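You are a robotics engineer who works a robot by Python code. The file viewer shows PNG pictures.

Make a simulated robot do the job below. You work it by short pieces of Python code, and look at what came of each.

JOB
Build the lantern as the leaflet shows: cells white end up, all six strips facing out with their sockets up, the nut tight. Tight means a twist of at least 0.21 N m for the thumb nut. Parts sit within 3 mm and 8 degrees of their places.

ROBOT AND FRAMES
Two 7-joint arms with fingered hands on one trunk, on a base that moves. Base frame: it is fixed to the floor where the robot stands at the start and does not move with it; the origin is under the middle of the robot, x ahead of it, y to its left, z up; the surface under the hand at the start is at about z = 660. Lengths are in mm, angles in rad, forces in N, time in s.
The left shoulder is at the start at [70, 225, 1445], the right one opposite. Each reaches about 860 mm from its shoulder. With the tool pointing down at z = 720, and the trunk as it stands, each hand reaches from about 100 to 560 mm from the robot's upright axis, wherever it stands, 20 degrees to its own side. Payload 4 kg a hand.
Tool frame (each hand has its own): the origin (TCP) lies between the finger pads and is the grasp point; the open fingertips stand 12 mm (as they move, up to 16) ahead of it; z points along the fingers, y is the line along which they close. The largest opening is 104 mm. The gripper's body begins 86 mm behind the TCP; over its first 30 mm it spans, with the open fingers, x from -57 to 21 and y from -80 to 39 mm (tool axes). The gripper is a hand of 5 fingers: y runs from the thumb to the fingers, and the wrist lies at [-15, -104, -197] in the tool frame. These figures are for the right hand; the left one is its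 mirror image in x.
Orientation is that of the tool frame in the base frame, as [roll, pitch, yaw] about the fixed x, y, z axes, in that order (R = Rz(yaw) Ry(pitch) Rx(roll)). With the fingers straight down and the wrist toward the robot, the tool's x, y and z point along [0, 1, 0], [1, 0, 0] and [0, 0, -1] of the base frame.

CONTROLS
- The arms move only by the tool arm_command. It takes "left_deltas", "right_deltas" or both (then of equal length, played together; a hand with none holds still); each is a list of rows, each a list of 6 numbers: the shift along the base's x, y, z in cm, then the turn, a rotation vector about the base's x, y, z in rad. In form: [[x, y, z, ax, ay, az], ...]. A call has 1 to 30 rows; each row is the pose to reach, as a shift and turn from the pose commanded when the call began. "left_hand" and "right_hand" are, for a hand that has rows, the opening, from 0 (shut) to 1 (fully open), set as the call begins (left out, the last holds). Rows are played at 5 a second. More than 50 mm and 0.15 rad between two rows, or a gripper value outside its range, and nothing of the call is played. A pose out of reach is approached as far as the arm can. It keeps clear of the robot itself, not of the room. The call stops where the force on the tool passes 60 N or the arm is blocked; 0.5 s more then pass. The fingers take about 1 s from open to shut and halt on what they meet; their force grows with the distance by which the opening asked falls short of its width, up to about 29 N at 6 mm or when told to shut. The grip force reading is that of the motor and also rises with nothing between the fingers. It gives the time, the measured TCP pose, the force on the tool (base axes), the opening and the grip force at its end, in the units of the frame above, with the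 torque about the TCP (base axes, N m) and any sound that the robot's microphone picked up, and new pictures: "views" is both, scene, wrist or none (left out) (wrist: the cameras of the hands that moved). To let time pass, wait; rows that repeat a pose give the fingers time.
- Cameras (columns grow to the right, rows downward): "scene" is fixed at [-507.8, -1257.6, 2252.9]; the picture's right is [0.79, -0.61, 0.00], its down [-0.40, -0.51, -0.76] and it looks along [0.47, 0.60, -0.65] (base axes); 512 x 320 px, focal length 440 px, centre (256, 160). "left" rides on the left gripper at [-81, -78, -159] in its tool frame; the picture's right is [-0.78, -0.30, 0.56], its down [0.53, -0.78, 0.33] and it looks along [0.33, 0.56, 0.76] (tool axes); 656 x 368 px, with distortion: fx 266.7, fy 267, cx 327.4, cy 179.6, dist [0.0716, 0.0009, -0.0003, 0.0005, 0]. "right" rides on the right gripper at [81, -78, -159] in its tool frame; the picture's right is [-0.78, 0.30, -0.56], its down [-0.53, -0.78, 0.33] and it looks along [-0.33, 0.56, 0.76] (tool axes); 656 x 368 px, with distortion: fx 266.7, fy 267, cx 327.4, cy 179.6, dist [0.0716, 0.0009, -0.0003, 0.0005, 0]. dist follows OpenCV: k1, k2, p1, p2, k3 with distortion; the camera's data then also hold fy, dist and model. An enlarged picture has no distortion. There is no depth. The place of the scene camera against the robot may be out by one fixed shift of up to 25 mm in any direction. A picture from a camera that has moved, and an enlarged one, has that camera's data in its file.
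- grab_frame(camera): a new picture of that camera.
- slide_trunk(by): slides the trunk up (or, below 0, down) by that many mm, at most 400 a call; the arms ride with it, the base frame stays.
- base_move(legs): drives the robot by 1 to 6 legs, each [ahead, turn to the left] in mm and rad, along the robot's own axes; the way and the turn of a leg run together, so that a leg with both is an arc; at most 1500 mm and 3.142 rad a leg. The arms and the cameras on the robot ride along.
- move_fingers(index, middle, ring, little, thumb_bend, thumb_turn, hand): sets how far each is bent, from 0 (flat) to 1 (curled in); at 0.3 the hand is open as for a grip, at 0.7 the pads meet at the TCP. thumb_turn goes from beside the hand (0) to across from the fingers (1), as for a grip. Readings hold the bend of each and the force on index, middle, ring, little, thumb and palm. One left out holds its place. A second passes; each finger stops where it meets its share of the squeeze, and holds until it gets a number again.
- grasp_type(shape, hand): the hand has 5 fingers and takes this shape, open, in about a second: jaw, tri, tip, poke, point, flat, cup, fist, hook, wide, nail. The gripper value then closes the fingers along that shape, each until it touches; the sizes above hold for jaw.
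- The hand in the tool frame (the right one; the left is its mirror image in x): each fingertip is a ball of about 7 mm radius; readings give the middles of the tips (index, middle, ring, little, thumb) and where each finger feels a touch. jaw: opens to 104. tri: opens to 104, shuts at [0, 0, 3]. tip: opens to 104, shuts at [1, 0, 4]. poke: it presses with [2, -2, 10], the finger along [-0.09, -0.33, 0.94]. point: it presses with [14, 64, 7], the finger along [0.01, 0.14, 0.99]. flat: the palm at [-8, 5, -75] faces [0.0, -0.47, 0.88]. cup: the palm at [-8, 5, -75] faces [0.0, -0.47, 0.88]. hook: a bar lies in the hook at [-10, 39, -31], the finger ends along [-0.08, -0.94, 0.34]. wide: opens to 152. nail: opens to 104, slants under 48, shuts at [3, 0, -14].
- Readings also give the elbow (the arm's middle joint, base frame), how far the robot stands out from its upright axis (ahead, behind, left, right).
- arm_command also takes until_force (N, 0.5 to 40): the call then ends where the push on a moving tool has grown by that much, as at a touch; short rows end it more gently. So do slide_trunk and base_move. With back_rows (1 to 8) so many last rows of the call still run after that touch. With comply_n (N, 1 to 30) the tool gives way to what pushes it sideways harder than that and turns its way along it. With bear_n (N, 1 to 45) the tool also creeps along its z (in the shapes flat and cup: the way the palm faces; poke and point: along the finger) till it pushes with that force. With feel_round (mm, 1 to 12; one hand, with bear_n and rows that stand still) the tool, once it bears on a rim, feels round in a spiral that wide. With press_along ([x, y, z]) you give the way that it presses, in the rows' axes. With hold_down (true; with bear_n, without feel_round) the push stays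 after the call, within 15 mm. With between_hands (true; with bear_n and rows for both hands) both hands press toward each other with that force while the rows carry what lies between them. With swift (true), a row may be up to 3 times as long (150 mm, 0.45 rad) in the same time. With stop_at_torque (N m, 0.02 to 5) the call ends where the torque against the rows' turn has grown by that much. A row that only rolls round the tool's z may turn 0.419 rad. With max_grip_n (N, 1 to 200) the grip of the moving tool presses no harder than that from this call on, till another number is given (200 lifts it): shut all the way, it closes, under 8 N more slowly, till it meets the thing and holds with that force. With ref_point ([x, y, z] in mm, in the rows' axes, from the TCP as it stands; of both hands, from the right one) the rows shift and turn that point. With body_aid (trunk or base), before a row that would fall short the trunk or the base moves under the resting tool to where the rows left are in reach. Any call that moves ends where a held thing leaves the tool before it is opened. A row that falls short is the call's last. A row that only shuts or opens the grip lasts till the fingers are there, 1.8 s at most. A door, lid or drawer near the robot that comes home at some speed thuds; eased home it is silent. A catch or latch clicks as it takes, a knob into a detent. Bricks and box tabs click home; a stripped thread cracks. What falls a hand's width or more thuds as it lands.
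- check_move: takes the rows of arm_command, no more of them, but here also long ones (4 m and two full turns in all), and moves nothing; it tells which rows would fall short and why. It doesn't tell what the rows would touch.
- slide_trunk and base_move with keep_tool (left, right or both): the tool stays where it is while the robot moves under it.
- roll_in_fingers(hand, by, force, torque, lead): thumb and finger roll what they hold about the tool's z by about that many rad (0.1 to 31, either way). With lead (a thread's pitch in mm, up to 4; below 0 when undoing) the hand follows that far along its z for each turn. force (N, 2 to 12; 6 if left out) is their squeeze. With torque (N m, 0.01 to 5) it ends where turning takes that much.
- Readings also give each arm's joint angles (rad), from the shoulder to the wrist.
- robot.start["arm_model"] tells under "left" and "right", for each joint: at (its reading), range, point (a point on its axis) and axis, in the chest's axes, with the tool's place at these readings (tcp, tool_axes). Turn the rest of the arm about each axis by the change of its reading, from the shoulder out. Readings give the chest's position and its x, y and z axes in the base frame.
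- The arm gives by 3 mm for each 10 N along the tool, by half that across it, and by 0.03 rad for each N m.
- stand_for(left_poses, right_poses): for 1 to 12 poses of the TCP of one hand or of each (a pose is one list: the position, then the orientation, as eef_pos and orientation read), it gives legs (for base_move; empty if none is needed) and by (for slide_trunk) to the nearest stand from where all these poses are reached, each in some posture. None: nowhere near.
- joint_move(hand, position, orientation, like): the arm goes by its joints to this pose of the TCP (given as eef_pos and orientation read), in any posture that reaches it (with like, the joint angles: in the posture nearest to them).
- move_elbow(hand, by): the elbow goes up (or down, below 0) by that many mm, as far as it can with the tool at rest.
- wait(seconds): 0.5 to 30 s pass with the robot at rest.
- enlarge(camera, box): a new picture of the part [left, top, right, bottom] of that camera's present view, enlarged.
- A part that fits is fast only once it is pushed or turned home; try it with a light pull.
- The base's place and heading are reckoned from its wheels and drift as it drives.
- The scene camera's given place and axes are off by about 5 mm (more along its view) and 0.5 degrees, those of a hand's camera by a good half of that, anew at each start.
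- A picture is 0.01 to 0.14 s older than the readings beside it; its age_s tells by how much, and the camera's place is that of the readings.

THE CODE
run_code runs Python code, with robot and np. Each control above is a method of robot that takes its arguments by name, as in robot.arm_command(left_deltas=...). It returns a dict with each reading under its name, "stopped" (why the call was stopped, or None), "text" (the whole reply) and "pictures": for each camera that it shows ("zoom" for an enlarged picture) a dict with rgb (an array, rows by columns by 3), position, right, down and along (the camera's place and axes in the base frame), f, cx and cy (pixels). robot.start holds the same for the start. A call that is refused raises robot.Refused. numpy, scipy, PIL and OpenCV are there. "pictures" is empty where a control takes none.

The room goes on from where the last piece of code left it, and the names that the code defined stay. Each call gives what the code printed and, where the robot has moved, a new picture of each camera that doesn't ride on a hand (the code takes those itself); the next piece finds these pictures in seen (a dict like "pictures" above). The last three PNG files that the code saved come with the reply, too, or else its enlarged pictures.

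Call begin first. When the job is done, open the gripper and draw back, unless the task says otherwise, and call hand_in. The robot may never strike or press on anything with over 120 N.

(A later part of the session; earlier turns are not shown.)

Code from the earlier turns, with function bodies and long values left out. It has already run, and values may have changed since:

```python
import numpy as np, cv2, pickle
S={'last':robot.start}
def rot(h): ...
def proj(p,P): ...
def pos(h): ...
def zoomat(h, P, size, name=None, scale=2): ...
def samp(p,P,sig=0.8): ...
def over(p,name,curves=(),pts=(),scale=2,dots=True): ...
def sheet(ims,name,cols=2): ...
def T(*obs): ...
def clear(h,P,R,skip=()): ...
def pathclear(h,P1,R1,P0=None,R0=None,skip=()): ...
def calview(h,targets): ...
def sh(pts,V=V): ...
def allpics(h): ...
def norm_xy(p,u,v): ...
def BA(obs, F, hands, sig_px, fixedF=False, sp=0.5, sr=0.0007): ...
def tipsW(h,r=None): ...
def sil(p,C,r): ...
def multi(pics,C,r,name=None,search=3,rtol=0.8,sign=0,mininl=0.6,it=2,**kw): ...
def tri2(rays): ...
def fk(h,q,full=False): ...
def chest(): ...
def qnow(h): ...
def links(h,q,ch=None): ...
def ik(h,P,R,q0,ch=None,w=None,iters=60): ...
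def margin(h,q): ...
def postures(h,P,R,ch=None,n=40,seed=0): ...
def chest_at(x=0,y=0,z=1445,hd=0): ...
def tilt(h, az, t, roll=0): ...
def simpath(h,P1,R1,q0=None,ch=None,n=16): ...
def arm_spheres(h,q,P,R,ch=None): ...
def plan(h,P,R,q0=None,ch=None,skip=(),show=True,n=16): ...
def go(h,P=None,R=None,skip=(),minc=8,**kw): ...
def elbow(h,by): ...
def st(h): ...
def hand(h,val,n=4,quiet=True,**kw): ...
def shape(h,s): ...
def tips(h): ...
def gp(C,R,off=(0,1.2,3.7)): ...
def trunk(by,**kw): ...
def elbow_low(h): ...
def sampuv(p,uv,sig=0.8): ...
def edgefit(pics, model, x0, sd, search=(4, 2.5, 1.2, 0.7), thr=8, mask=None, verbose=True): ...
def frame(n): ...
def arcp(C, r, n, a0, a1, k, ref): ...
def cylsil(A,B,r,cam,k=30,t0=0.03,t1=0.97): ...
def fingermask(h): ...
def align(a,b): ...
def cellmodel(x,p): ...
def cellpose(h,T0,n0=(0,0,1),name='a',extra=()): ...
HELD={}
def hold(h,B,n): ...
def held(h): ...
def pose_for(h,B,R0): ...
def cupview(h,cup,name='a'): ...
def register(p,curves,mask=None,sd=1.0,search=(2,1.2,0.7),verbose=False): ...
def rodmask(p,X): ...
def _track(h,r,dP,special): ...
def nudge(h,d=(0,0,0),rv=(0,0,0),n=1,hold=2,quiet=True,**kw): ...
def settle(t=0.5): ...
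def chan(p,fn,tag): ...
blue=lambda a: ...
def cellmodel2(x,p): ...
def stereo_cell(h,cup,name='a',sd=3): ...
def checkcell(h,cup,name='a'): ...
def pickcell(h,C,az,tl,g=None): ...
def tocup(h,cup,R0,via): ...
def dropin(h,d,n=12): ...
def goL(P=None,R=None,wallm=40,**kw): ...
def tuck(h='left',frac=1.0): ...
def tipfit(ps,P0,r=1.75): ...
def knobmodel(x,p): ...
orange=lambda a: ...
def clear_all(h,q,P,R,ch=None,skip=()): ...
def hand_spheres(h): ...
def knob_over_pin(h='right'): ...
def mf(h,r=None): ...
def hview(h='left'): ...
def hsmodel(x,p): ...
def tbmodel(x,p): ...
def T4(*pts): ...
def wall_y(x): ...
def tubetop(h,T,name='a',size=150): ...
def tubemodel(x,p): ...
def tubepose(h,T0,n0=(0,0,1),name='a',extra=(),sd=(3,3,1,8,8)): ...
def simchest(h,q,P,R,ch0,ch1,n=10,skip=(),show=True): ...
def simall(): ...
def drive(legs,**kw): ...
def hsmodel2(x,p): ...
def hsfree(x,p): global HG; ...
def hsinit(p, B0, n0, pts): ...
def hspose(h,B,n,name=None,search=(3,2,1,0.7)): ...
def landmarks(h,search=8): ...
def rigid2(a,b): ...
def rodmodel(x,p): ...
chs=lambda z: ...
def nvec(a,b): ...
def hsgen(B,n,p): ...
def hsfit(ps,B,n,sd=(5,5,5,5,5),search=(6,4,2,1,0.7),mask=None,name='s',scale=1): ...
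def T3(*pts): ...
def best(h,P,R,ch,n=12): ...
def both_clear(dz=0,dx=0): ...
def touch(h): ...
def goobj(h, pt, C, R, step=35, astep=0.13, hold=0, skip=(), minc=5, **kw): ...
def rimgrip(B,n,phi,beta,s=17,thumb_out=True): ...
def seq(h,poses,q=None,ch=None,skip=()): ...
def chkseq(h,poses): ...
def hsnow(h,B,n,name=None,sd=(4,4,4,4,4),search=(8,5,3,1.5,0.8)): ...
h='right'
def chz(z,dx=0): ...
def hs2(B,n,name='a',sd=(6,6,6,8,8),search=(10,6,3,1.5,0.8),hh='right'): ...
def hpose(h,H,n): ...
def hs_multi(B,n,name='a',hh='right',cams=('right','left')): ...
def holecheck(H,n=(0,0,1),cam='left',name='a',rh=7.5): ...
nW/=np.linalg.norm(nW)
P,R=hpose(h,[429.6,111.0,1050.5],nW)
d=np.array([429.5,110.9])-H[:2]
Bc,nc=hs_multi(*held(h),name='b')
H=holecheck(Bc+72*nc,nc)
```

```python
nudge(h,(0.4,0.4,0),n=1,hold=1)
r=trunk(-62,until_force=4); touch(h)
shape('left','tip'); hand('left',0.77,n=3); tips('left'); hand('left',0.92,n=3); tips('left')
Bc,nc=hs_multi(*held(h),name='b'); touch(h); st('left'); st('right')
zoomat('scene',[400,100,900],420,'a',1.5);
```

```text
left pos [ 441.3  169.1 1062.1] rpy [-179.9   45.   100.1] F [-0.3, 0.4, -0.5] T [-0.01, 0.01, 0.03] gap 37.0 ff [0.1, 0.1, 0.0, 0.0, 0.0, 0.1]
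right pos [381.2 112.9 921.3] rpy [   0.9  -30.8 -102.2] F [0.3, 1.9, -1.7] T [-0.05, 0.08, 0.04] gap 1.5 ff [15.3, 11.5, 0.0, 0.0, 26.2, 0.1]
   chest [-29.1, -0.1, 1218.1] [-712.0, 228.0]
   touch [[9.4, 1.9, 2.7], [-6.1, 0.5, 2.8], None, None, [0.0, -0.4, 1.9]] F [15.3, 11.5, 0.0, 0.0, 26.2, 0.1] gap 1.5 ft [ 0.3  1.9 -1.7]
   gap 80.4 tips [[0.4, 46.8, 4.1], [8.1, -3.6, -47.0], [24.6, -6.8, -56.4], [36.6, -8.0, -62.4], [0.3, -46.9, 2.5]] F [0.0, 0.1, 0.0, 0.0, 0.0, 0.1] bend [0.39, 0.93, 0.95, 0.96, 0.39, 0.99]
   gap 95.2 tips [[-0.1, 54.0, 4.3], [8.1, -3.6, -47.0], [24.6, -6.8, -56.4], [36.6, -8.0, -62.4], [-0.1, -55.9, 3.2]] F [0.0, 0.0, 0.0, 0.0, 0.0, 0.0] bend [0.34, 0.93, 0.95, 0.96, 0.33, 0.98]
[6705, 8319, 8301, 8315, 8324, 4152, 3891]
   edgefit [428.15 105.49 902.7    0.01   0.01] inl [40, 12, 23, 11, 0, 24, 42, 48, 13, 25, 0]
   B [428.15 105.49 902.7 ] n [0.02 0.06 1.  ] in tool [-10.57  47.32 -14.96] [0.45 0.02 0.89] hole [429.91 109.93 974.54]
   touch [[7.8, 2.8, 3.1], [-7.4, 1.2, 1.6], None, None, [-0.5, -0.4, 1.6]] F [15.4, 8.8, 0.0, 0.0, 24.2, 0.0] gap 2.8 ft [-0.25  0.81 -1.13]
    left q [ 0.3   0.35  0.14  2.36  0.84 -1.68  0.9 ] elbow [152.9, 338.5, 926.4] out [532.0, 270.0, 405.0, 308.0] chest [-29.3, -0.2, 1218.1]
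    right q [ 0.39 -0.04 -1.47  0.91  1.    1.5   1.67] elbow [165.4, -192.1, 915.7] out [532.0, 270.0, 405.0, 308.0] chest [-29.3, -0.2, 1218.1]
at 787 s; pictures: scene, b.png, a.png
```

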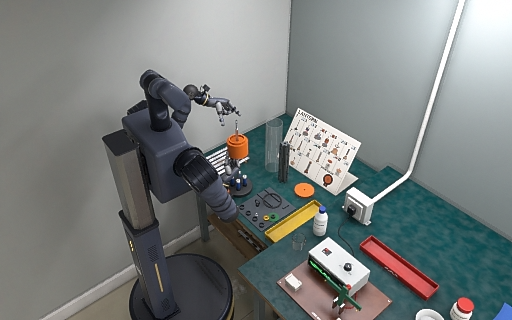

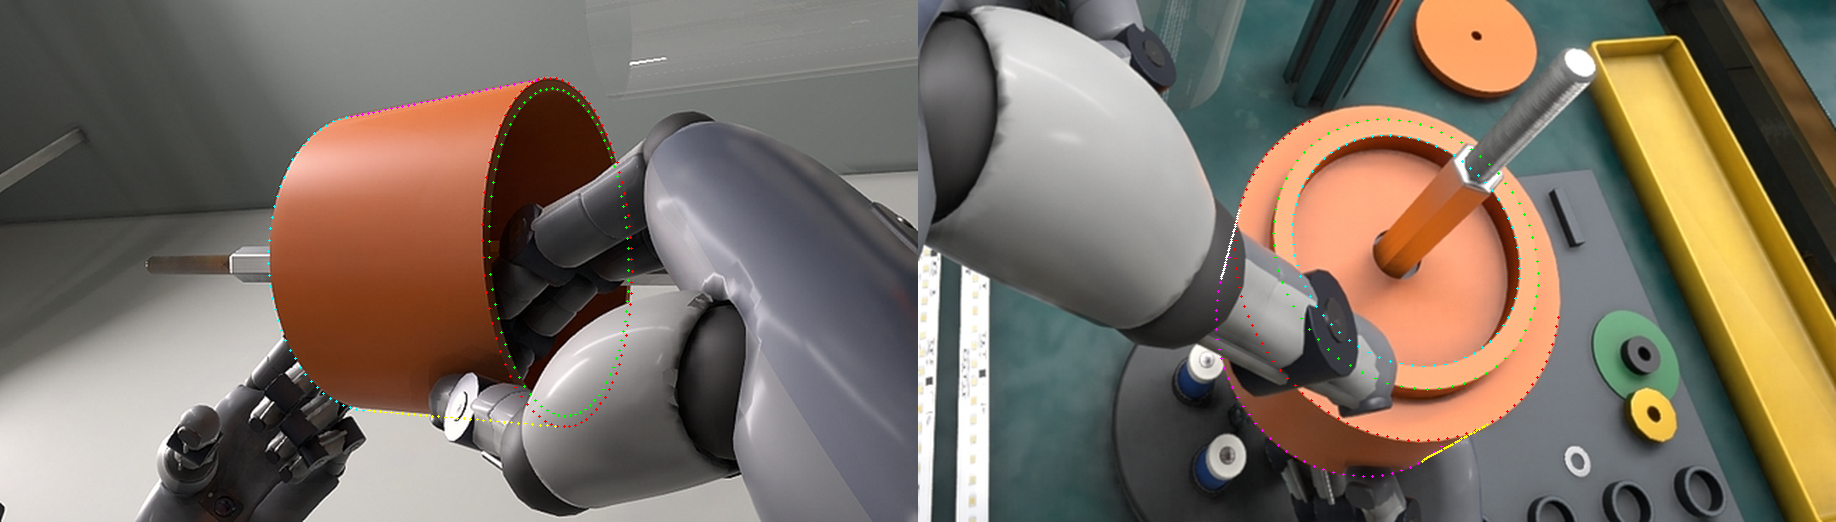

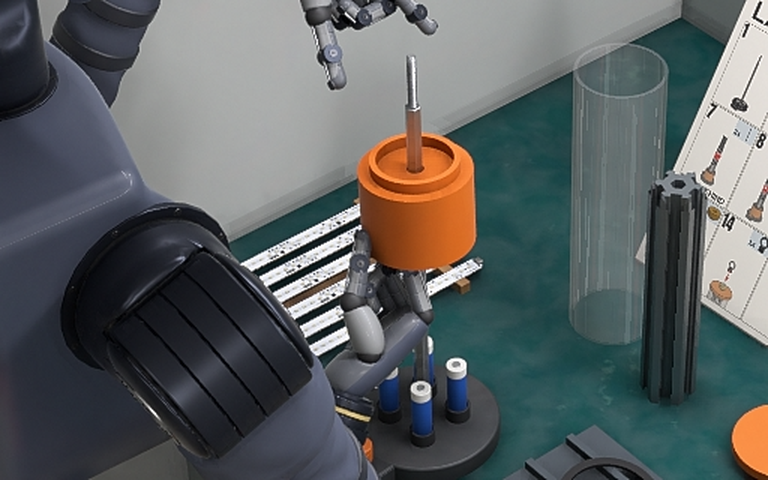

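```python
RL=rot('left'); H=Bc+72*nc
hand('left',0.88,n=2,max_grip_n=12)
PL=gp(H+7.5*nc,RL,(0,0,3.5))
goL(PL+np.array([3,18,22]),RL,skip=('rod',),quiet=True,step=25,hold=1)
Bc,nc=hs_multi(*held(h),name=None); H=Bc+72*nc; PL=gp(H+7.5*nc,RL,(0,0,3.5))
r=go('left',PL,RL,skip=('rod',),step=5,until_force=2.5,hold=1); touch('left')
sheet([zoomat('left',H,130)['rgb'],zoomat('scene',H+[-4,-23,0],150)['rgb']],'a')
```

```text
[4084, 6923, 6914, 6915, 6914, 4124, 2933]
   edgefit [427.41 105.31 902.23  -0.06   0.01] inl [32, 28, 12, 2, 0, 24, 26, 43, 7, 25, 0]
   B [427.41 105.31 902.23] n [0.03 0.08 1.  ] in tool [-10.52  46.63 -15.53] [0.44 0.02 0.9 ] hole [429.23 111.14 973.97]
left pos [429.2 113.  984.4] rpy [-179.7   45.   100.2] F [-0.1, 0.1, -0.4] T [-0.02, 0.0, 0.01] gap 88.9 ff [0.1, 0.0, 0.1, 0.1, 0.8, 0.0]
    elbow [81.6, 302.0, 899.1] pred [ 82. 301. 899.] q [ 0.06  0.24 -0.03  2.37  0.59 -1.45  0.83] {}
   touch [None, None, None, None, [2.9, -49.1, 6.8]] F [0.1, 0.0, 0.1, 0.1, 0.8, 0.0] gap 88.9 ft [-0.1  0.1 -0.4]
at 791 s; pictures: scene, a.png
```

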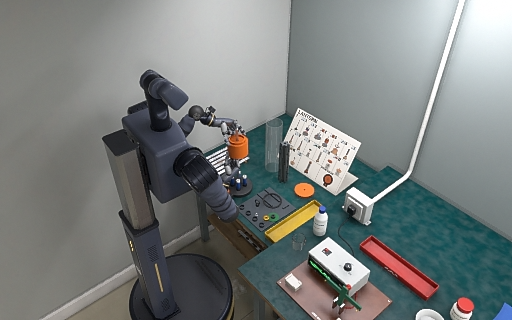

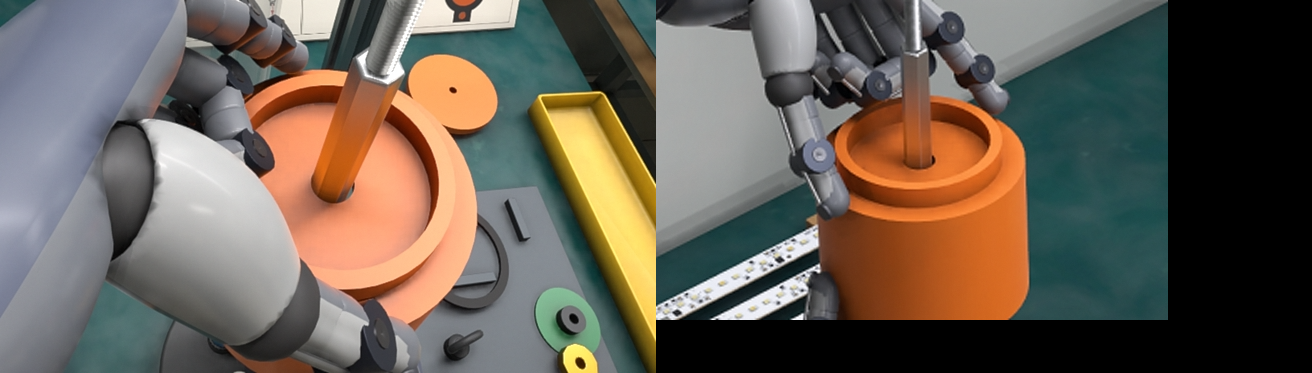

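```python
nudge('left',(0,0,0.5),n=1,hold=0)
hand('left',0.78,n=3,max_grip_n=12); touch('left')
hand('left',0.0,n=5,max_grip_n=12); tips('left'); touch('left'); touch('right')
print(pos('left')+np.array([t for t in S['last']['left_touch'] if t is not None])@rot('left').T)
Bc,nc=hs_multi(*held(h),name=None); H=Bc+72*nc
sheet([zoomat('left',H,130)['rgb'],zoomat('scene',H+[-4,-23,0],130)['rgb']],'a')
```

```text
touch [[0.7, 39.8, 7.1], None, None, None, [2.7, -43.9, 7.5]] F [5.0, 0.0, 0.1, 0.1, 5.1, 0.0] gap 80.8 ft [0.18 0.2  1.31]
   gap 79.0 tips [[-0.9, 42.6, 4.7], [9.6, -2.3, -59.0], [24.8, -5.2, -64.4], [36.6, -4.9, -70.2], [-1.0, -45.2, 4.2]] F [8.9, 0.0, 0.1, 0.0, 9.5, 0.0] bend [0.41, 1.0, 1.0, 1.0, 0.39, 0.99]
   touch [[0.1, 39.7, 6.3], None, None, None, [2.6, -45.2, 9.3]] F [8.9, 0.0, 0.1, 0.0, 9.5, 0.0] gap 79.0 ft [ 0.73 -0.18  1.6 ]
   touch [[7.8, 2.7, 2.6], [-13.5, 3.2, 7.3], None, None, [0.3, 0.4, 0.4]] F [15.6, 9.7, 0.1, 0.0, 24.3, 0.0] gap 2.5 ft [-1.11  0.15 -2.96]
[[468.85 116.8  980.07]
 [385.29 101.72 976.34]]
[3964, 6811, 6811, 6811, 6812, 4470, 2734]
   edgefit [427.97 106.01 902.29  -0.     0.  ] inl [26, 23, 37, 29, 9, 17, 19, 39, 9, 20, 0]
   B [427.97 106.01 902.29] n [0.03 0.06 1.  ] in tool [-11.27  47.   -15.11] [0.46 0.03 0.89] hole [430.13 110.17 974.14]
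at 794 s; pictures: scene, a.png
```

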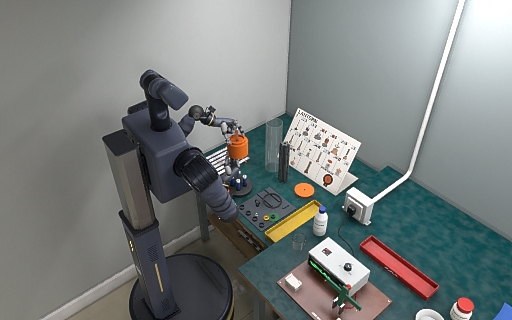

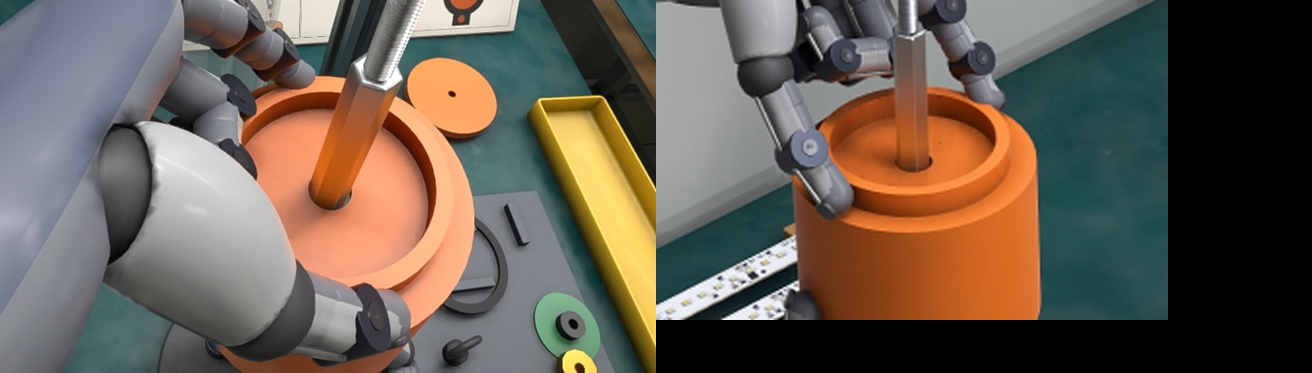

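```python
nudge('left',(0,0,1.0),n=1,hold=1); touch('left')
hand('right',0.17,n=4); touch('right'); touch('left')
Bc,nc=hs_multi(Bc,nc,name=None,hh='left')
settle(4); touch('left'); tips('left')
Bc,nc=hs_multi(Bc,nc,name='a',hh='left'); touch('right')
```

```text
touch [[0.0, 40.1, 6.3], None, None, None, [2.9, -46.3, 8.5]] F [8.7, 0.1, 0.0, 0.1, 9.9, 0.0] gap 78.8 ft [ 0.3 -0.4  0.8]
STOPPED stopped in row 1 (left hand): the held thing left the tool; the commanded pose is now the measured one
   touch [[12.5, 11.9, 10.3], None, [-24.9, -10.0, -38.0], None, None] F [8.0, 0.0, 0.6, 0.1, 0.1, 0.0] gap 18.1 ft [-0.38  0.19 -1.62]
   touch None F [0.0, 0.0, 0.0, 0.1, 0.0, 0.0] gap 26.0 ft [-0.12 -0.03  0.25]
[2141, 2783, 2654, 2612, 2313, 2523, 2834]
   edgefit [413.76 101.94 916.53  -0.16  -0.06] inl [15, 5, 3, 0, 5, 4, 7, 11, 3, 5, 0]
   B [413.76 101.94 916.53] n [0.22 0.12 0.97] in tool [ 42.23 -17.03  55.71] [-0.63  0.23 -0.74] hole [429.35 110.65 986.28]
   touch [[-1.2, 4.9, 4.8], None, None, None, [-1.7, -3.7, 4.9]] F [10.9, 0.0, 0.0, 0.0, 8.1, 0.1] gap 6.8 ft [2.74 3.24 0.14]
   gap 6.8 tips [[-0.6, 9.4, 4.2], [7.5, -2.7, -57.8], [25.1, -5.1, -66.0], [37.4, -5.0, -70.6], [0.5, -8.7, 1.8]] F [10.9, 0.0, 0.0, 0.0, 8.1, 0.1] bend [0.68, 1.0, 1.0, 1.0, 0.67, 1.0]
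[3030, 2469, 2899, 2820, 2987, 3067, 2922]
   edgefit [402.09  99.67 920.17  -1.19  -0.07] inl [6, 4, 1, 1, 7, 10, 9, 5, 2, 6, 0]
   B [402.09  99.67 920.17] n [0.34 0.08 0.94] in tool [ 39.37 -29.01  53.37] [-0.65  0.35 -0.68] hole [426.55 105.3  987.66]
   touch [[12.8, 17.2, 10.4], None, None, None, None] F [10.3, 0.0, 0.3, 0.0, 0.0, 0.0] gap 18.7 ft [-3.44 -1.88 -9.78]
at 800 s; pictures: scene, a.png
```

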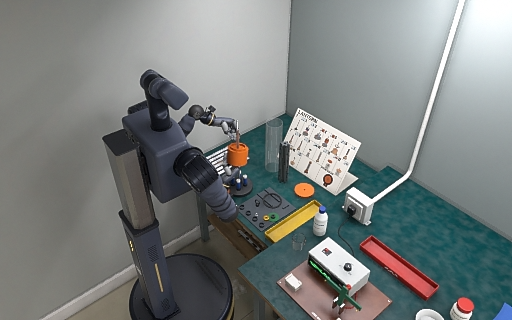

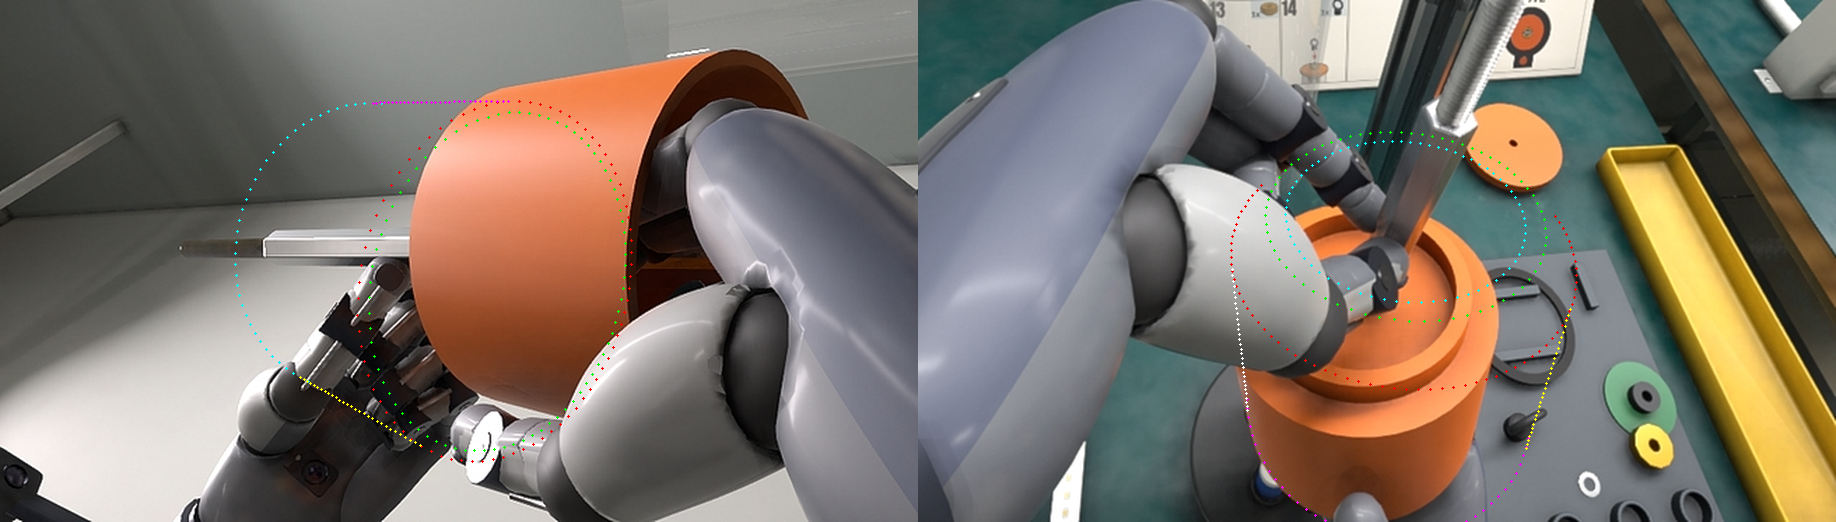

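```python
hand('left',0.9,n=4); touch('left'); touch('right'); tips('right')
Bc,nc=hs_multi(np.array([429.6,110.8,860]),np.array([0,0,1.]),name='a',hh='right')
zoomat('scene',[425,88,880],260,'b',1.5); print(tipsW('right'))
```

```text
touch None F [0.0, 0.0, 0.0, 0.0, 0.0, 0.0] gap 92.2 ft [ 0.34  0.9  -0.3 ]
   touch [[12.6, 17.5, 12.1], None, None, None, None] F [8.6, 0.0, 0.3, 0.1, 0.0, 0.0] gap 18.5 ft [-0.1  -0.63 -9.36]
   gap 18.5 tips [[9.4, 15.5, 3.9], [-9.3, 15.2, 3.2], [-24.8, -7.1, -56.3], [-36.8, -8.7, -61.7], [0.2, -17.7, 2.5]] F [8.6, 0.0, 0.3, 0.1, 0.0, 0.0] bend [0.62, 0.64, 0.95, 0.96, 0.63, 1.0]
[2423, 3018, 3477, 3501, 3074, 2843, 2730]
   edgefit [420.14 102.82 858.49   0.5    0.17] inl [8, 2, 6, 29, 0, 5, 12, 15, 1, 1, 0]
   B [420.14 102.82 858.49] n [0.12 0.09 0.99] in tool [-29.41  39.93 -52.11] [0.4  0.11 0.91] hole [428.92 109.59 929.63]
[[394.54 103.17 926.2 ]
 [397.57 118.62 916.08]
 [372.87 106.47 856.75]
 [372.97 114.19 845.97]
 [363.58 117.   919.97]]
at 803 s; pictures: scene, a.png, b.png
```

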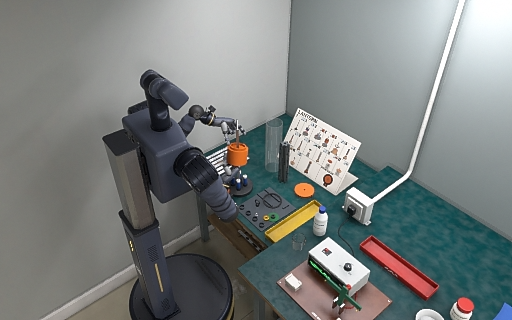

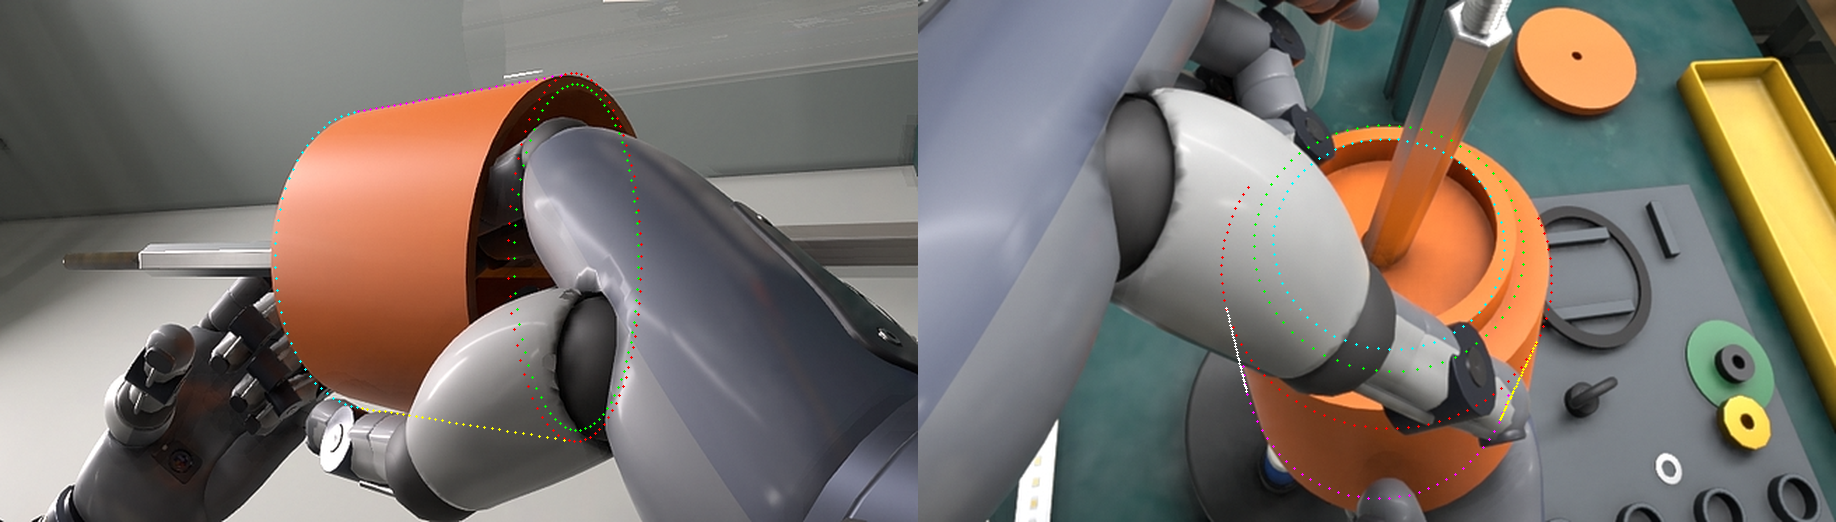

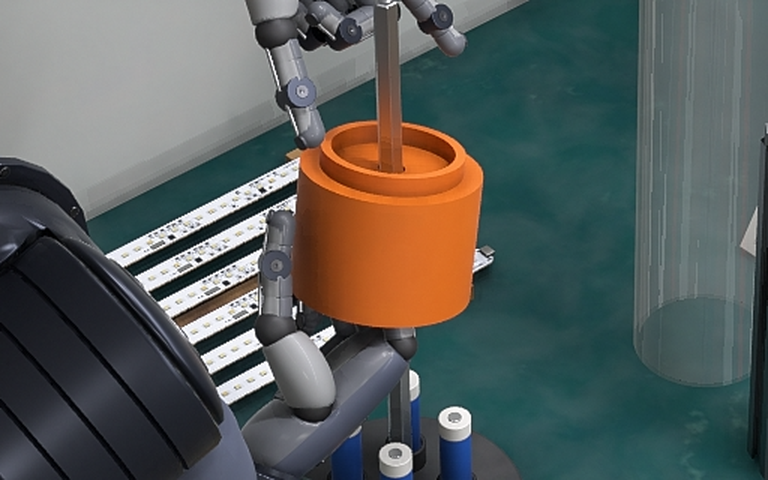

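```python
for i in range(4):
    nudge('right',(0,0,-1.5),n=1,hold=2); f=mf('right'); print(f)
    if f[2]>-2.2: break
touch('right')
go('left',pos('left')+np.array([8,45,22]),skip=('rod',),quiet=True); hand('left',0.3,n=3)
def hs_hang(H,name='a',cams=('right','left')):
    import io,contextlib
    ps=[zoomat(c,np.array(H)-[0,0,30 if c=='right' else 10],170) for c in cams]
    ms=[fingermask(c) for c in ('right','left')]; mk=lambda p,X: ms[0](p,X)|ms[1](p,X)
    def score(B_,n_):
        s=0
        for p in ps:
            for c in hsgen(B_,n_,p):
                uv=np.atleast_2d(proj(p,c)); t=np.gradient(uv,axis=0); t/=np.linalg.norm(t,axis=1,keepdims=True)+1e-9; nn=np.c_[-t[:,1],t[:,0]]
                G=np.linalg.norm(sampuv(p,uv+1.0*nn)-sampuv(p,uv-1.0*nn),axis=-1); s+=(np.minimum(G,25)*~mk(p,c)).sum()
        return s
    res=[]
    for dz in (-6,0,6):
      for t in ((0,0),(.1,0),(-.1,0),(0,.1),(0,-.1)):
        n=np.array([*t,1.]); n/=np.linalg.norm(n)
        with contextlib.redirect_stdout(io.StringIO()):
            B_,n_=hsfit(ps,np.array(H)+[0,0,dz]-72*n,n,sd=(6,6,6,6,6),search=(7,4,2,0.8),mask=mk,name=None)
        res.append((score(B_,n_),B_,n_))
    print(sorted([int(r[0]) for r in res])[-5:]); s,B_,n_=max(res,key=lambda r:r[0])
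    B_,n_=hsfit(ps,B_,n_,sd=(5,5,5,6,6),search=(3,1.5,0.8),mask=mk,name=name,scale=1.4)
    print('   B',B_,'n',n_,'hole',B_+72*n_); return B_,n_
Bc,nc=hs_hang([429.6,110.8,933])
```

```text
[ 0.62 -1.16 -4.04]
[ 0.27  0.21 -1.38]
   touch [[14.1, 16.9, 12.8], None, [-25.3, -8.9, -37.0], None, None] F [1.4, 0.0, 0.5, 0.1, 0.0, 0.0] gap 18.0 ft [ 0.27  0.21 -1.38]
[4018, 4292, 4385, 4512, 4612]
   edgefit [415.54 103.07 863.33   0.17  -0.11] inl [5, 8, 1, 6, 0, 5, 10, 12, 20, 8, 0]
   B [415.54 103.07 863.33] n [0.21 0.09 0.97] hole [430.63 109.34 933.45]
at 808 s; pictures: scene, a.png
```

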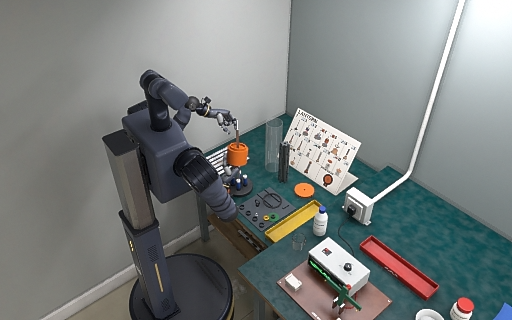

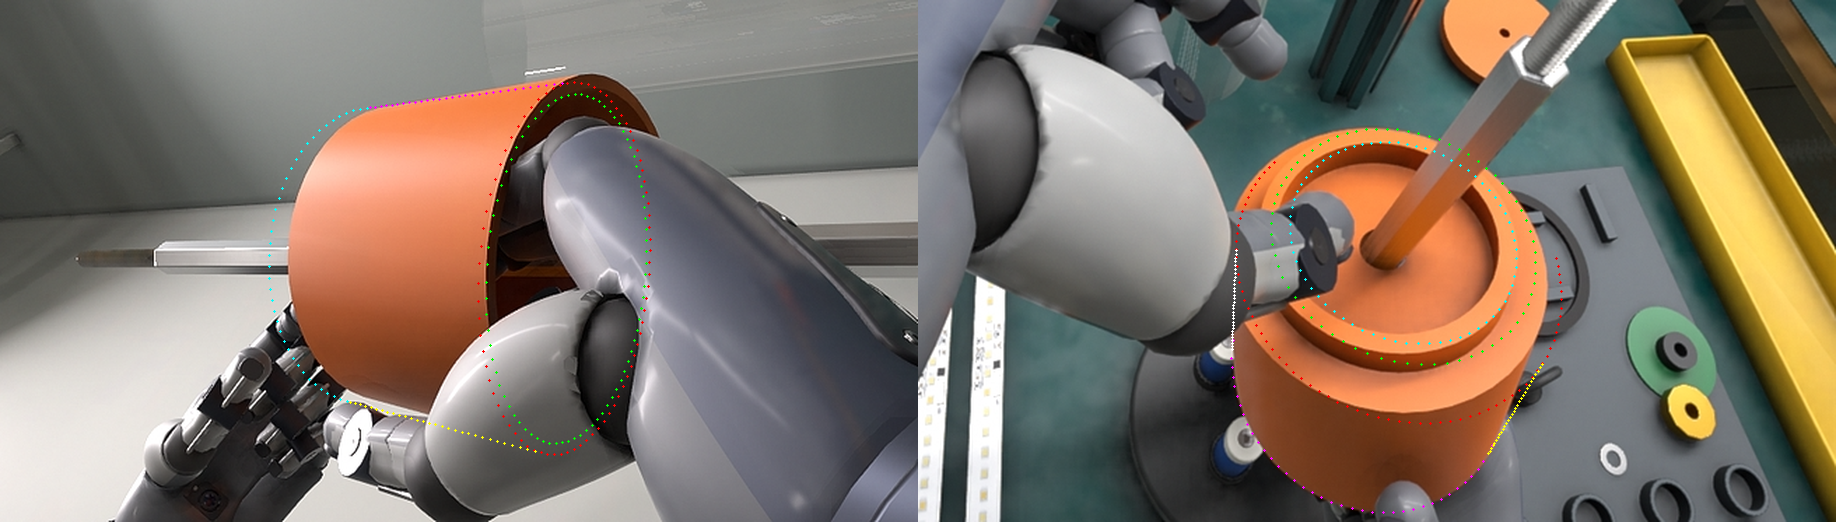

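```python
import io,contextlib
def hs_search(H,tilts,dzs,name='a',cams=('right','left')):
    ps=[zoomat(c,np.array(H)-[0,0,30 if c=='right' else 10],170) for c in cams]
    ms=[fingermask(c) for c in ('right','left')]; mk=lambda p,X: ms[0](p,X)|ms[1](p,X)
    def score(B_,n_):
        s=0
        for p in ps:
            for c in hsgen(B_,n_,p):
                uv=np.atleast_2d(proj(p,c)); t=np.gradient(uv,axis=0); t/=np.linalg.norm(t,axis=1,keepdims=True)+1e-9; nn=np.c_[-t[:,1],t[:,0]]
                G=np.linalg.norm(sampuv(p,uv+1.0*nn)-sampuv(p,uv-1.0*nn),axis=-1); s+=(np.minimum(G,25)*~mk(p,c)).sum()
        return s
    res=[]
    for dz in dzs:
      for t in tilts:
        n=np.array([*t,1.]); n/=np.linalg.norm(n)
        with contextlib.redirect_stdout(io.StringIO()):
            B_,n_=hsfit(ps,np.array(H)+[0,0,dz]-72*n,n,sd=(6,6,6,6,6),search=(7,4,2,0.8),mask=mk,name=None)
        res.append((score(B_,n_),B_,n_))
    print(sorted([int(r[0]) for r in res])[-5:]); s,B_,n_=max(res,key=lambda r:r[0])
    B_,n_=hsfit(ps,B_,n_,sd=(5,5,5,6,6),search=(3,1.5,0.8),mask=mk,name=name,scale=1.4)
    print('   B',B_,'n',n_,'hole',B_+72*n_); return B_,n_
Bc,nc=hs_search([429.6,110.8,928],[(.1,.2),(.2,.15),(.15,.1),(0.05,0.15),(.2,.25)],(-6,0,6))
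```

```text
[5135, 7188, 7958, 7967, 7968]
   edgefit [415.45 101.07 858.09  -0.     0.  ] inl [32, 8, 40, 29, 8, 22, 30, 35, 18, 27, 0]
   B [415.45 101.07 858.09] n [0.26 0.14 0.96] hole [433.92 111.04 926.96]
at 808 s; pictures: a.png
```

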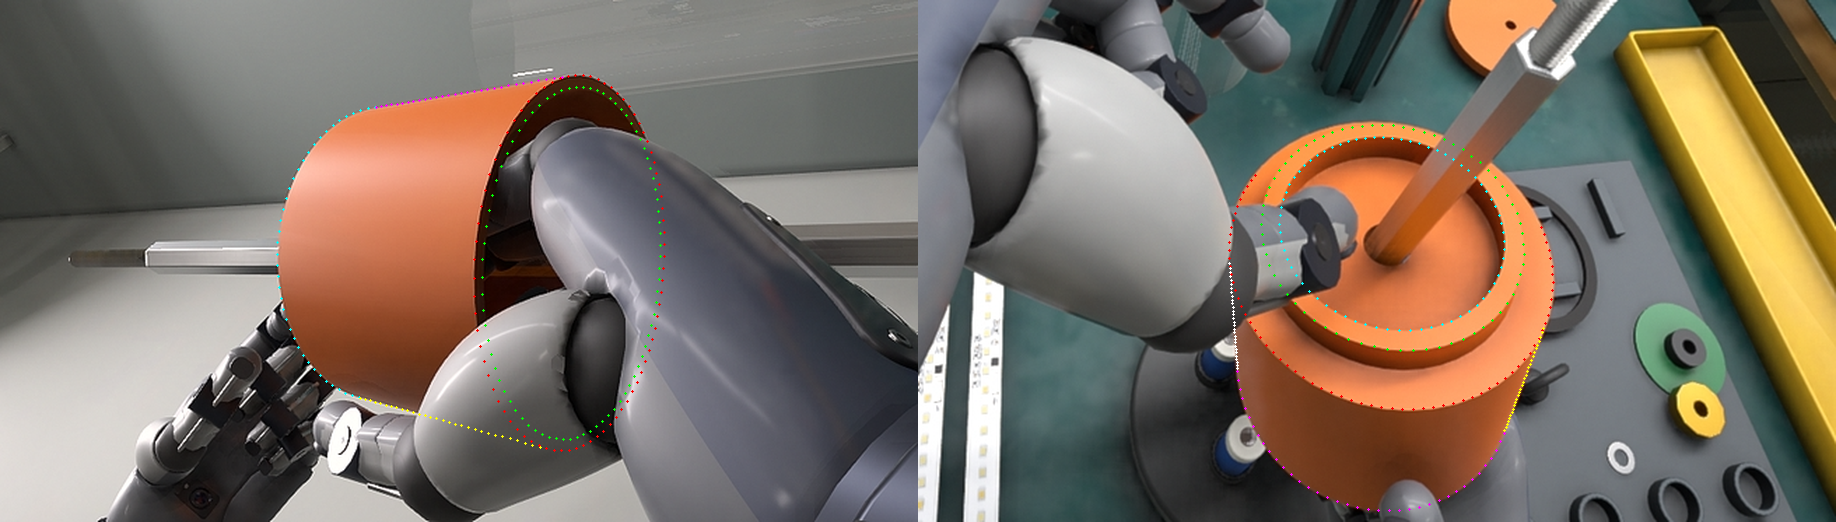

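```python
H=Bc+72*nc
RLl=tilt('left',-85,50); RLt=align((0,0,1),nc)@RLl
PL=gp(H+8.0*nc,RLt,(0,0,4.0))
hand('left',0.9,n=3,max_grip_n=15)
goL(PL+nc*22-RLt[:,2]*10,RLt,skip=('rod',),quiet=True,step=20,hold=1)
Bc,nc=hs_search(H,[(nc[0]/nc[2],nc[1]/nc[2])],(0,),name=None); H=Bc+72*nc
PL=gp(H+8.0*nc,RLt,(0,0,4.0))
r=go('left',PL,RLt,skip=('rod',),step=5,until_force=2.5,hold=1); touch('left'); touch('right')
def rel_hs(P,B,n): 
    d=np.array(P)-B; a=d@n; return np.round([a-72,np.linalg.norm(d-a*n)],1)
print([rel_hs(t,Bc,nc) for t in tipsW('left')])
sheet([zoomat('left',H,130)['rgb'],zoomat('scene',H+[-4,-23,0],130)['rgb']],'a')
```

```text
[4983]
   edgefit [415.03 100.69 857.71   0.    -0.01] inl [27, 7, 40, 29, 8, 8, 8, 12, 6, 0, 0]
   B [415.03 100.69 857.71] n [0.26 0.14 0.95] hole [433.79 111.02 926.45]
left pos [435.9 115.5 937.1] rpy [-152.7   53.9  116.3] F [-0.3, 0.3, 0.7] T [0.03, 0.02, 0.01] gap 90.2 ff [0.0, 0.0, 0.0, 0.0, 0.0, 0.0]
    elbow [84.0, 300.2, 899.8] pred [ 82. 298. 898.] q [ 0.06  0.22  0.07  2.1   0.91 -1.44  0.78] {}
   touch None F [0.0, 0.0, 0.0, 0.0, 0.0, 0.0] gap 90.2 ft [-0.3  0.3  0.7]
   touch [[19.0, 30.9, -67.3], None, [-24.8, -9.3, -37.3], None, None] F [0.5, 0.0, 0.4, 0.0, 0.0, 0.1] gap 18.2 ft [-0.1  0.1 -0.9]
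[array([ 8.6, 53.1]), array([34.7, 44. ]), array([26.8, 61.7]), array([22. , 73.6]), array([ 9.2, 54.8])]
at 812 s; pictures: scene, a.png
```

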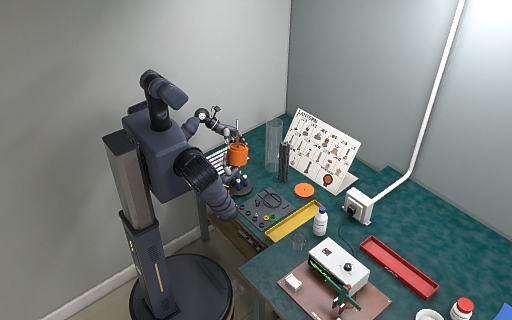

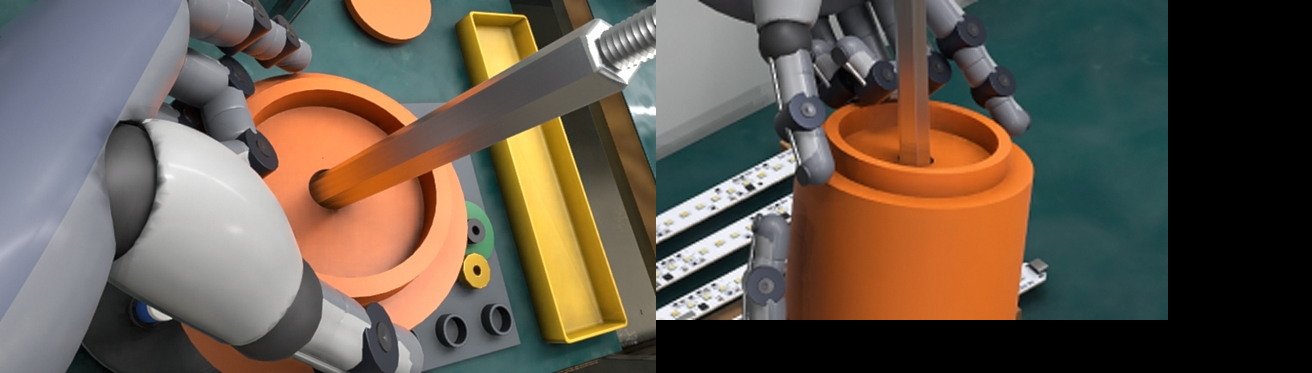

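```python
nudge('left',-0.6*nc,n=1,hold=0,hand=0.8)
hand('left',0.76,n=3); touch('left')
hand('left',0.0,n=5,max_grip_n=14); tips('left'); touch('left'); touch('right')
def touchW(h): return [pos(h)+rot(h)@np.array(t) for t in (S['last'][h+'_touch'] or []) if t is not None]
Bc,nc=hs_search(H,[(nc[0]/nc[2],nc[1]/nc[2])],(0,),name=None); H=Bc+72*nc
print('tips',[rel_hs(t,Bc,nc) for t in tipsW('left')[[0,4]]],'touch',[rel_hs(t,Bc,nc) for t in touchW('left')])
sheet([zoomat('left',H,130)['rgb'],zoomat('scene',H+[-4,-23,0],110)['rgb']],'a')
```

```text
touch [[3.0, 45.9, 9.0], None, None, None, [1.3, -42.3, 7.0]] F [10.5, 0.0, 0.0, 0.1, 10.4, 0.0] gap 85.8 ft [0.59 0.44 1.  ]
   gap 85.0 tips [[-0.3, 43.8, 4.5], [8.5, -2.6, -57.4], [24.5, -3.9, -66.1], [37.5, -4.7, -70.0], [-1.3, -44.8, 5.1]] F [10.3, 0.0, 0.1, 0.1, 9.9, 0.1] bend [0.4, 1.0, 1.0, 1.0, 0.37, 0.99]
   touch [[4.2, 47.2, 10.6], None, None, None, [1.1, -42.6, 6.8]] F [10.3, 0.0, 0.1, 0.1, 9.9, 0.1] gap 85.0 ft [0.47 0.   1.08]
   touch [[18.7, 31.4, -67.0], None, [-25.7, -10.3, -37.5], None, None] F [1.0, 0.1, 0.4, 0.1, 0.0, 0.0] gap 18.8 ft [ 0.54  0.41 -0.38]
[5782]
   edgefit [415.14 101.11 857.78  -0.    -0.01] inl [33, 3, 39, 29, 8, 14, 6, 24, 8, 11, 0]
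   B [415.14 101.11 857.78] n [0.26 0.14 0.95] hole [434.12 111.01 926.52]
tips [array([ 7.5, 43.3]), array([ 7.6, 45.3])] touch [array([ 0.1, 46.8]), array([ 4.7, 43.1])]
at 816 s; pictures: scene, a.png
```

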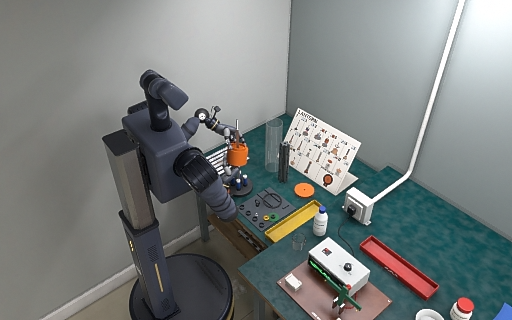

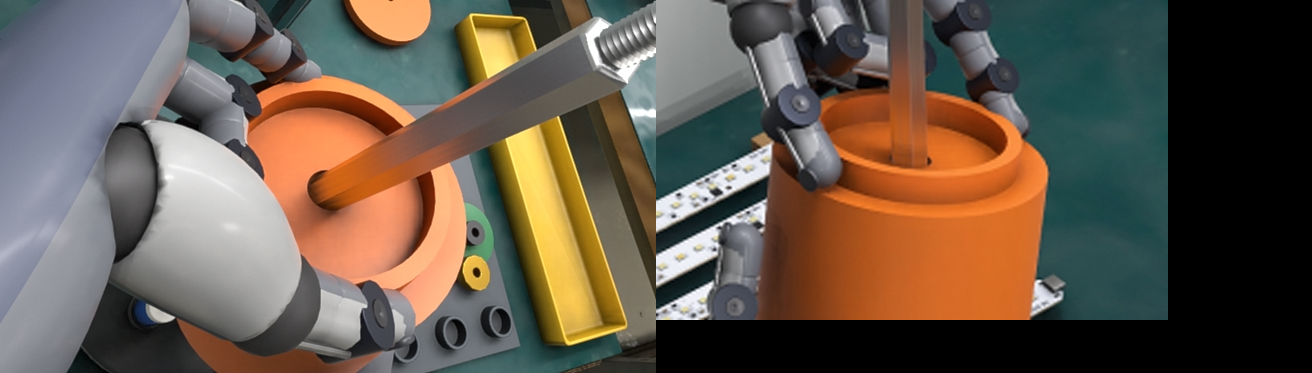

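```python
hold('left',Bc,nc)
r=nudge('left',(0,0,10),n=5,hold=2); touch('left'); touch('right'); tips('left')
B_,n_=held('left')
Bc,nc=hs_search(B_+72*n_,[(n_[0]/n_[2],n_[1]/n_[2])],(-8,-3,0),name='a'); H=Bc+72*nc
print('tips',[rel_hs(t,Bc,nc) for t in tipsW('left')[[0,4]]],'touch',[rel_hs(t,Bc,nc) for t in touchW('left')])
```

```text
touch [[3.9, 47.1, 10.5], None, None, None, [3.5, -44.1, 8.4]] F [9.3, 0.1, 0.0, 0.0, 10.2, 0.0] gap 84.9 ft [-0.99 -1.54 -2.05]
   touch None F [0.1, 0.0, 0.1, 0.1, 0.0, 0.0] gap 18.4 ft [-0.13  0.03  0.35]
   gap 84.9 tips [[0.0, 43.8, 5.4], [8.5, -2.6, -57.4], [24.5, -3.9, -66.1], [37.5, -4.7, -70.0], [0.2, -44.9, 4.5]] F [9.3, 0.1, 0.0, 0.0, 10.2, 0.0] bend [0.4, 1.0, 1.0, 1.0, 0.37, 0.99]
[5520, 5527, 5531]
   edgefit [415.17 102.84 865.23  -0.06   0.01] inl [32, 13, 40, 29, 1, 6, 7, 32, 0, 0, 0]
   B [415.17 102.84 865.23] n [0.26 0.12 0.96] hole [433.93 111.19 934.24]
tips [array([ 8.6, 42.9]), array([ 9.2, 45.8])] touch [array([ 2.3, 46.3]), array([ 4.2, 45. ])]
at 817 s; pictures: scene, a.png
```

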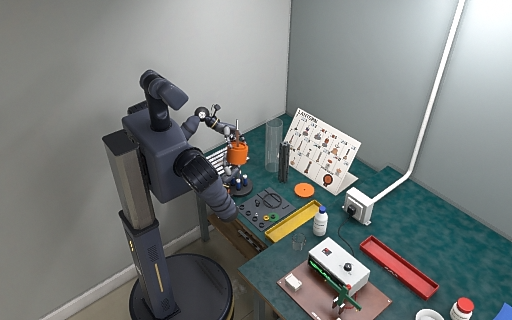

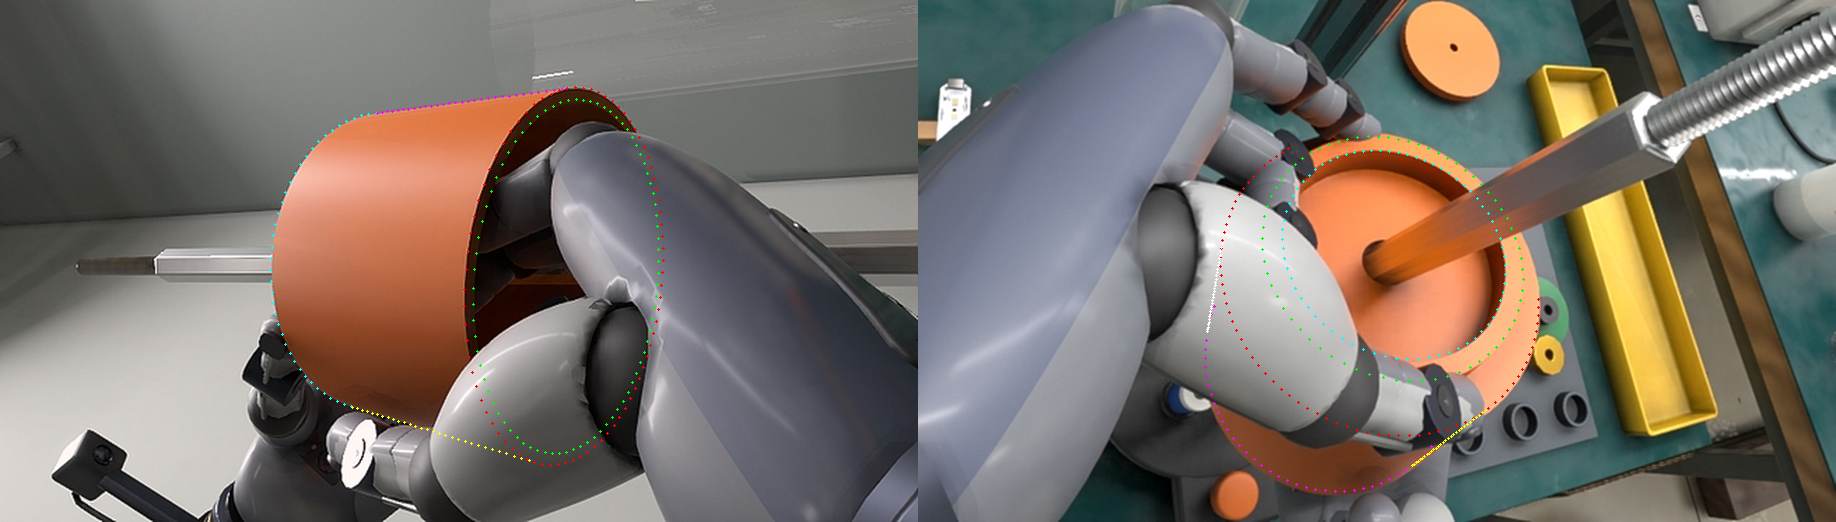

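```python
hold('left',Bc,nc); ptH=HELD['left'][0]+69*HELD['left'][1]; Hm=Bc+69*nc
Rn=align(nc,(0,0,1))@rot('left')
goobj('left',ptH,Hm+[-1.0,0,7],Rn,step=3,astep=0.04,hold=2,skip=('rod',)); touch('left'); touch('right')
B_,n_=held('left')
Bc,nc=hs_search(B_+72*n_,[(0,0),(0.05,0.05)],(-3,0),name='a'); H=Bc+72*nc
print('tips',[rel_hs(t,Bc,nc) for t in tipsW('left')[[0,4]]],'touch',[rel_hs(t,Bc,nc) for t in touchW('left')])
```

```text
STOPPED stopped in row 8 (left hand): the held thing left the tool; the commanded pose is now the measured one
Traceback (most recent call last):
  File "code167", line 3, in <module>
    goobj('left',ptH,Hm+[-1.0,0,7],Rn,step=3,astep=0.04,hold=2,skip=('rod',)); touch('left'); touch('right')
    ~~~~~^^^^^^^^^^^^^^^^^^^^^^^^^^^^^^^^^^^^^^^^^^^^^^^^^^^^^^^^^^^^^^^^^^^^
  File "code133", line 12, in goobj
    if r.get('stopped') and 'until_force' not in kw: raise RuntimeError('stopped: '+str(r['stopped']))
                                                     ^^^^^^^^^^^^^^^^^^^^^^^^^^^^^^^^^^^^^^^^^^^^^^^^^
RuntimeError: stopped: stopped in row 8 (left hand): the held thing left the tool; the commanded pose is now the measured one
at 819 s; pictures: scene
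```

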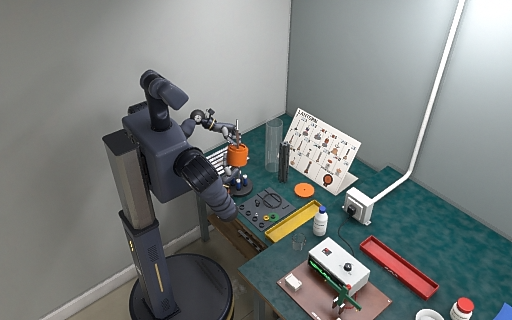

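```python
touch('left'); tips('left')
hand('left',0.9,n=3); touch('left'); touch('right'); tips('right')
go('left',pos('left')+np.array([5,45,25]),skip=('rod',),quiet=True); hand('left',0.3,n=3)
Bc,nc=hs_search([432,110.8,928],[(.26,.14),(.15,.1),(0.05,0.05)],(-4,4),name='a'); H=Bc+72*nc; touch('right')
```

```text
touch [[-1.4, 7.3, 3.3], None, None, None, [-2.8, -5.9, 2.1]] F [6.3, 0.1, 0.0, 0.1, 5.1, 0.0] gap 24.5 ft [0.8 2.5 2.3]
   gap 24.5 tips [[-1.2, 12.2, 1.9], [8.5, -2.6, -57.4], [24.5, -3.9, -66.1], [37.5, -4.7, -70.0], [-1.0, -10.6, -0.1]] F [6.3, 0.1, 0.0, 0.1, 5.1, 0.0] bend [0.69, 1.0, 1.0, 1.0, 0.62, 1.0]
   touch None F [0.0, 0.1, 0.1, 0.0, 0.0, 0.0] gap 93.4 ft [0.66 0.73 0.6 ]
   touch [[13.0, 15.7, 11.5], None, None, None, None] F [6.9, 0.0, 0.1, 0.0, 0.1, 0.0] gap 17.7 ft [-0.64  0.53 -4.01]
   gap 17.7 tips [[8.6, 14.8, 4.5], [-9.3, 15.2, 3.2], [-24.9, -7.1, -56.5], [-36.8, -8.7, -61.7], [0.2, -17.7, 2.5]] F [6.9, 0.0, 0.1, 0.0, 0.1, 0.0] bend [0.63, 0.64, 0.95, 0.96, 0.63, 1.0]
[4363, 7390, 7399, 7411, 7415]
   edgefit [414.43 101.13 856.     0.03   0.02] inl [19, 10, 5, 10, 7, 29, 36, 40, 7, 2, 0]
   B [414.43 101.13 856.  ] n [0.28 0.15 0.95] hole [434.25 112.13 924.34]
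   touch [[12.8, 15.8, 11.8], None, None, None, None] F [6.7, 0.0, 0.1, 0.0, 0.2, 0.0] gap 18.6 ft [-1.3   0.73 -5.24]
at 824 s; pictures: scene, a.png
```

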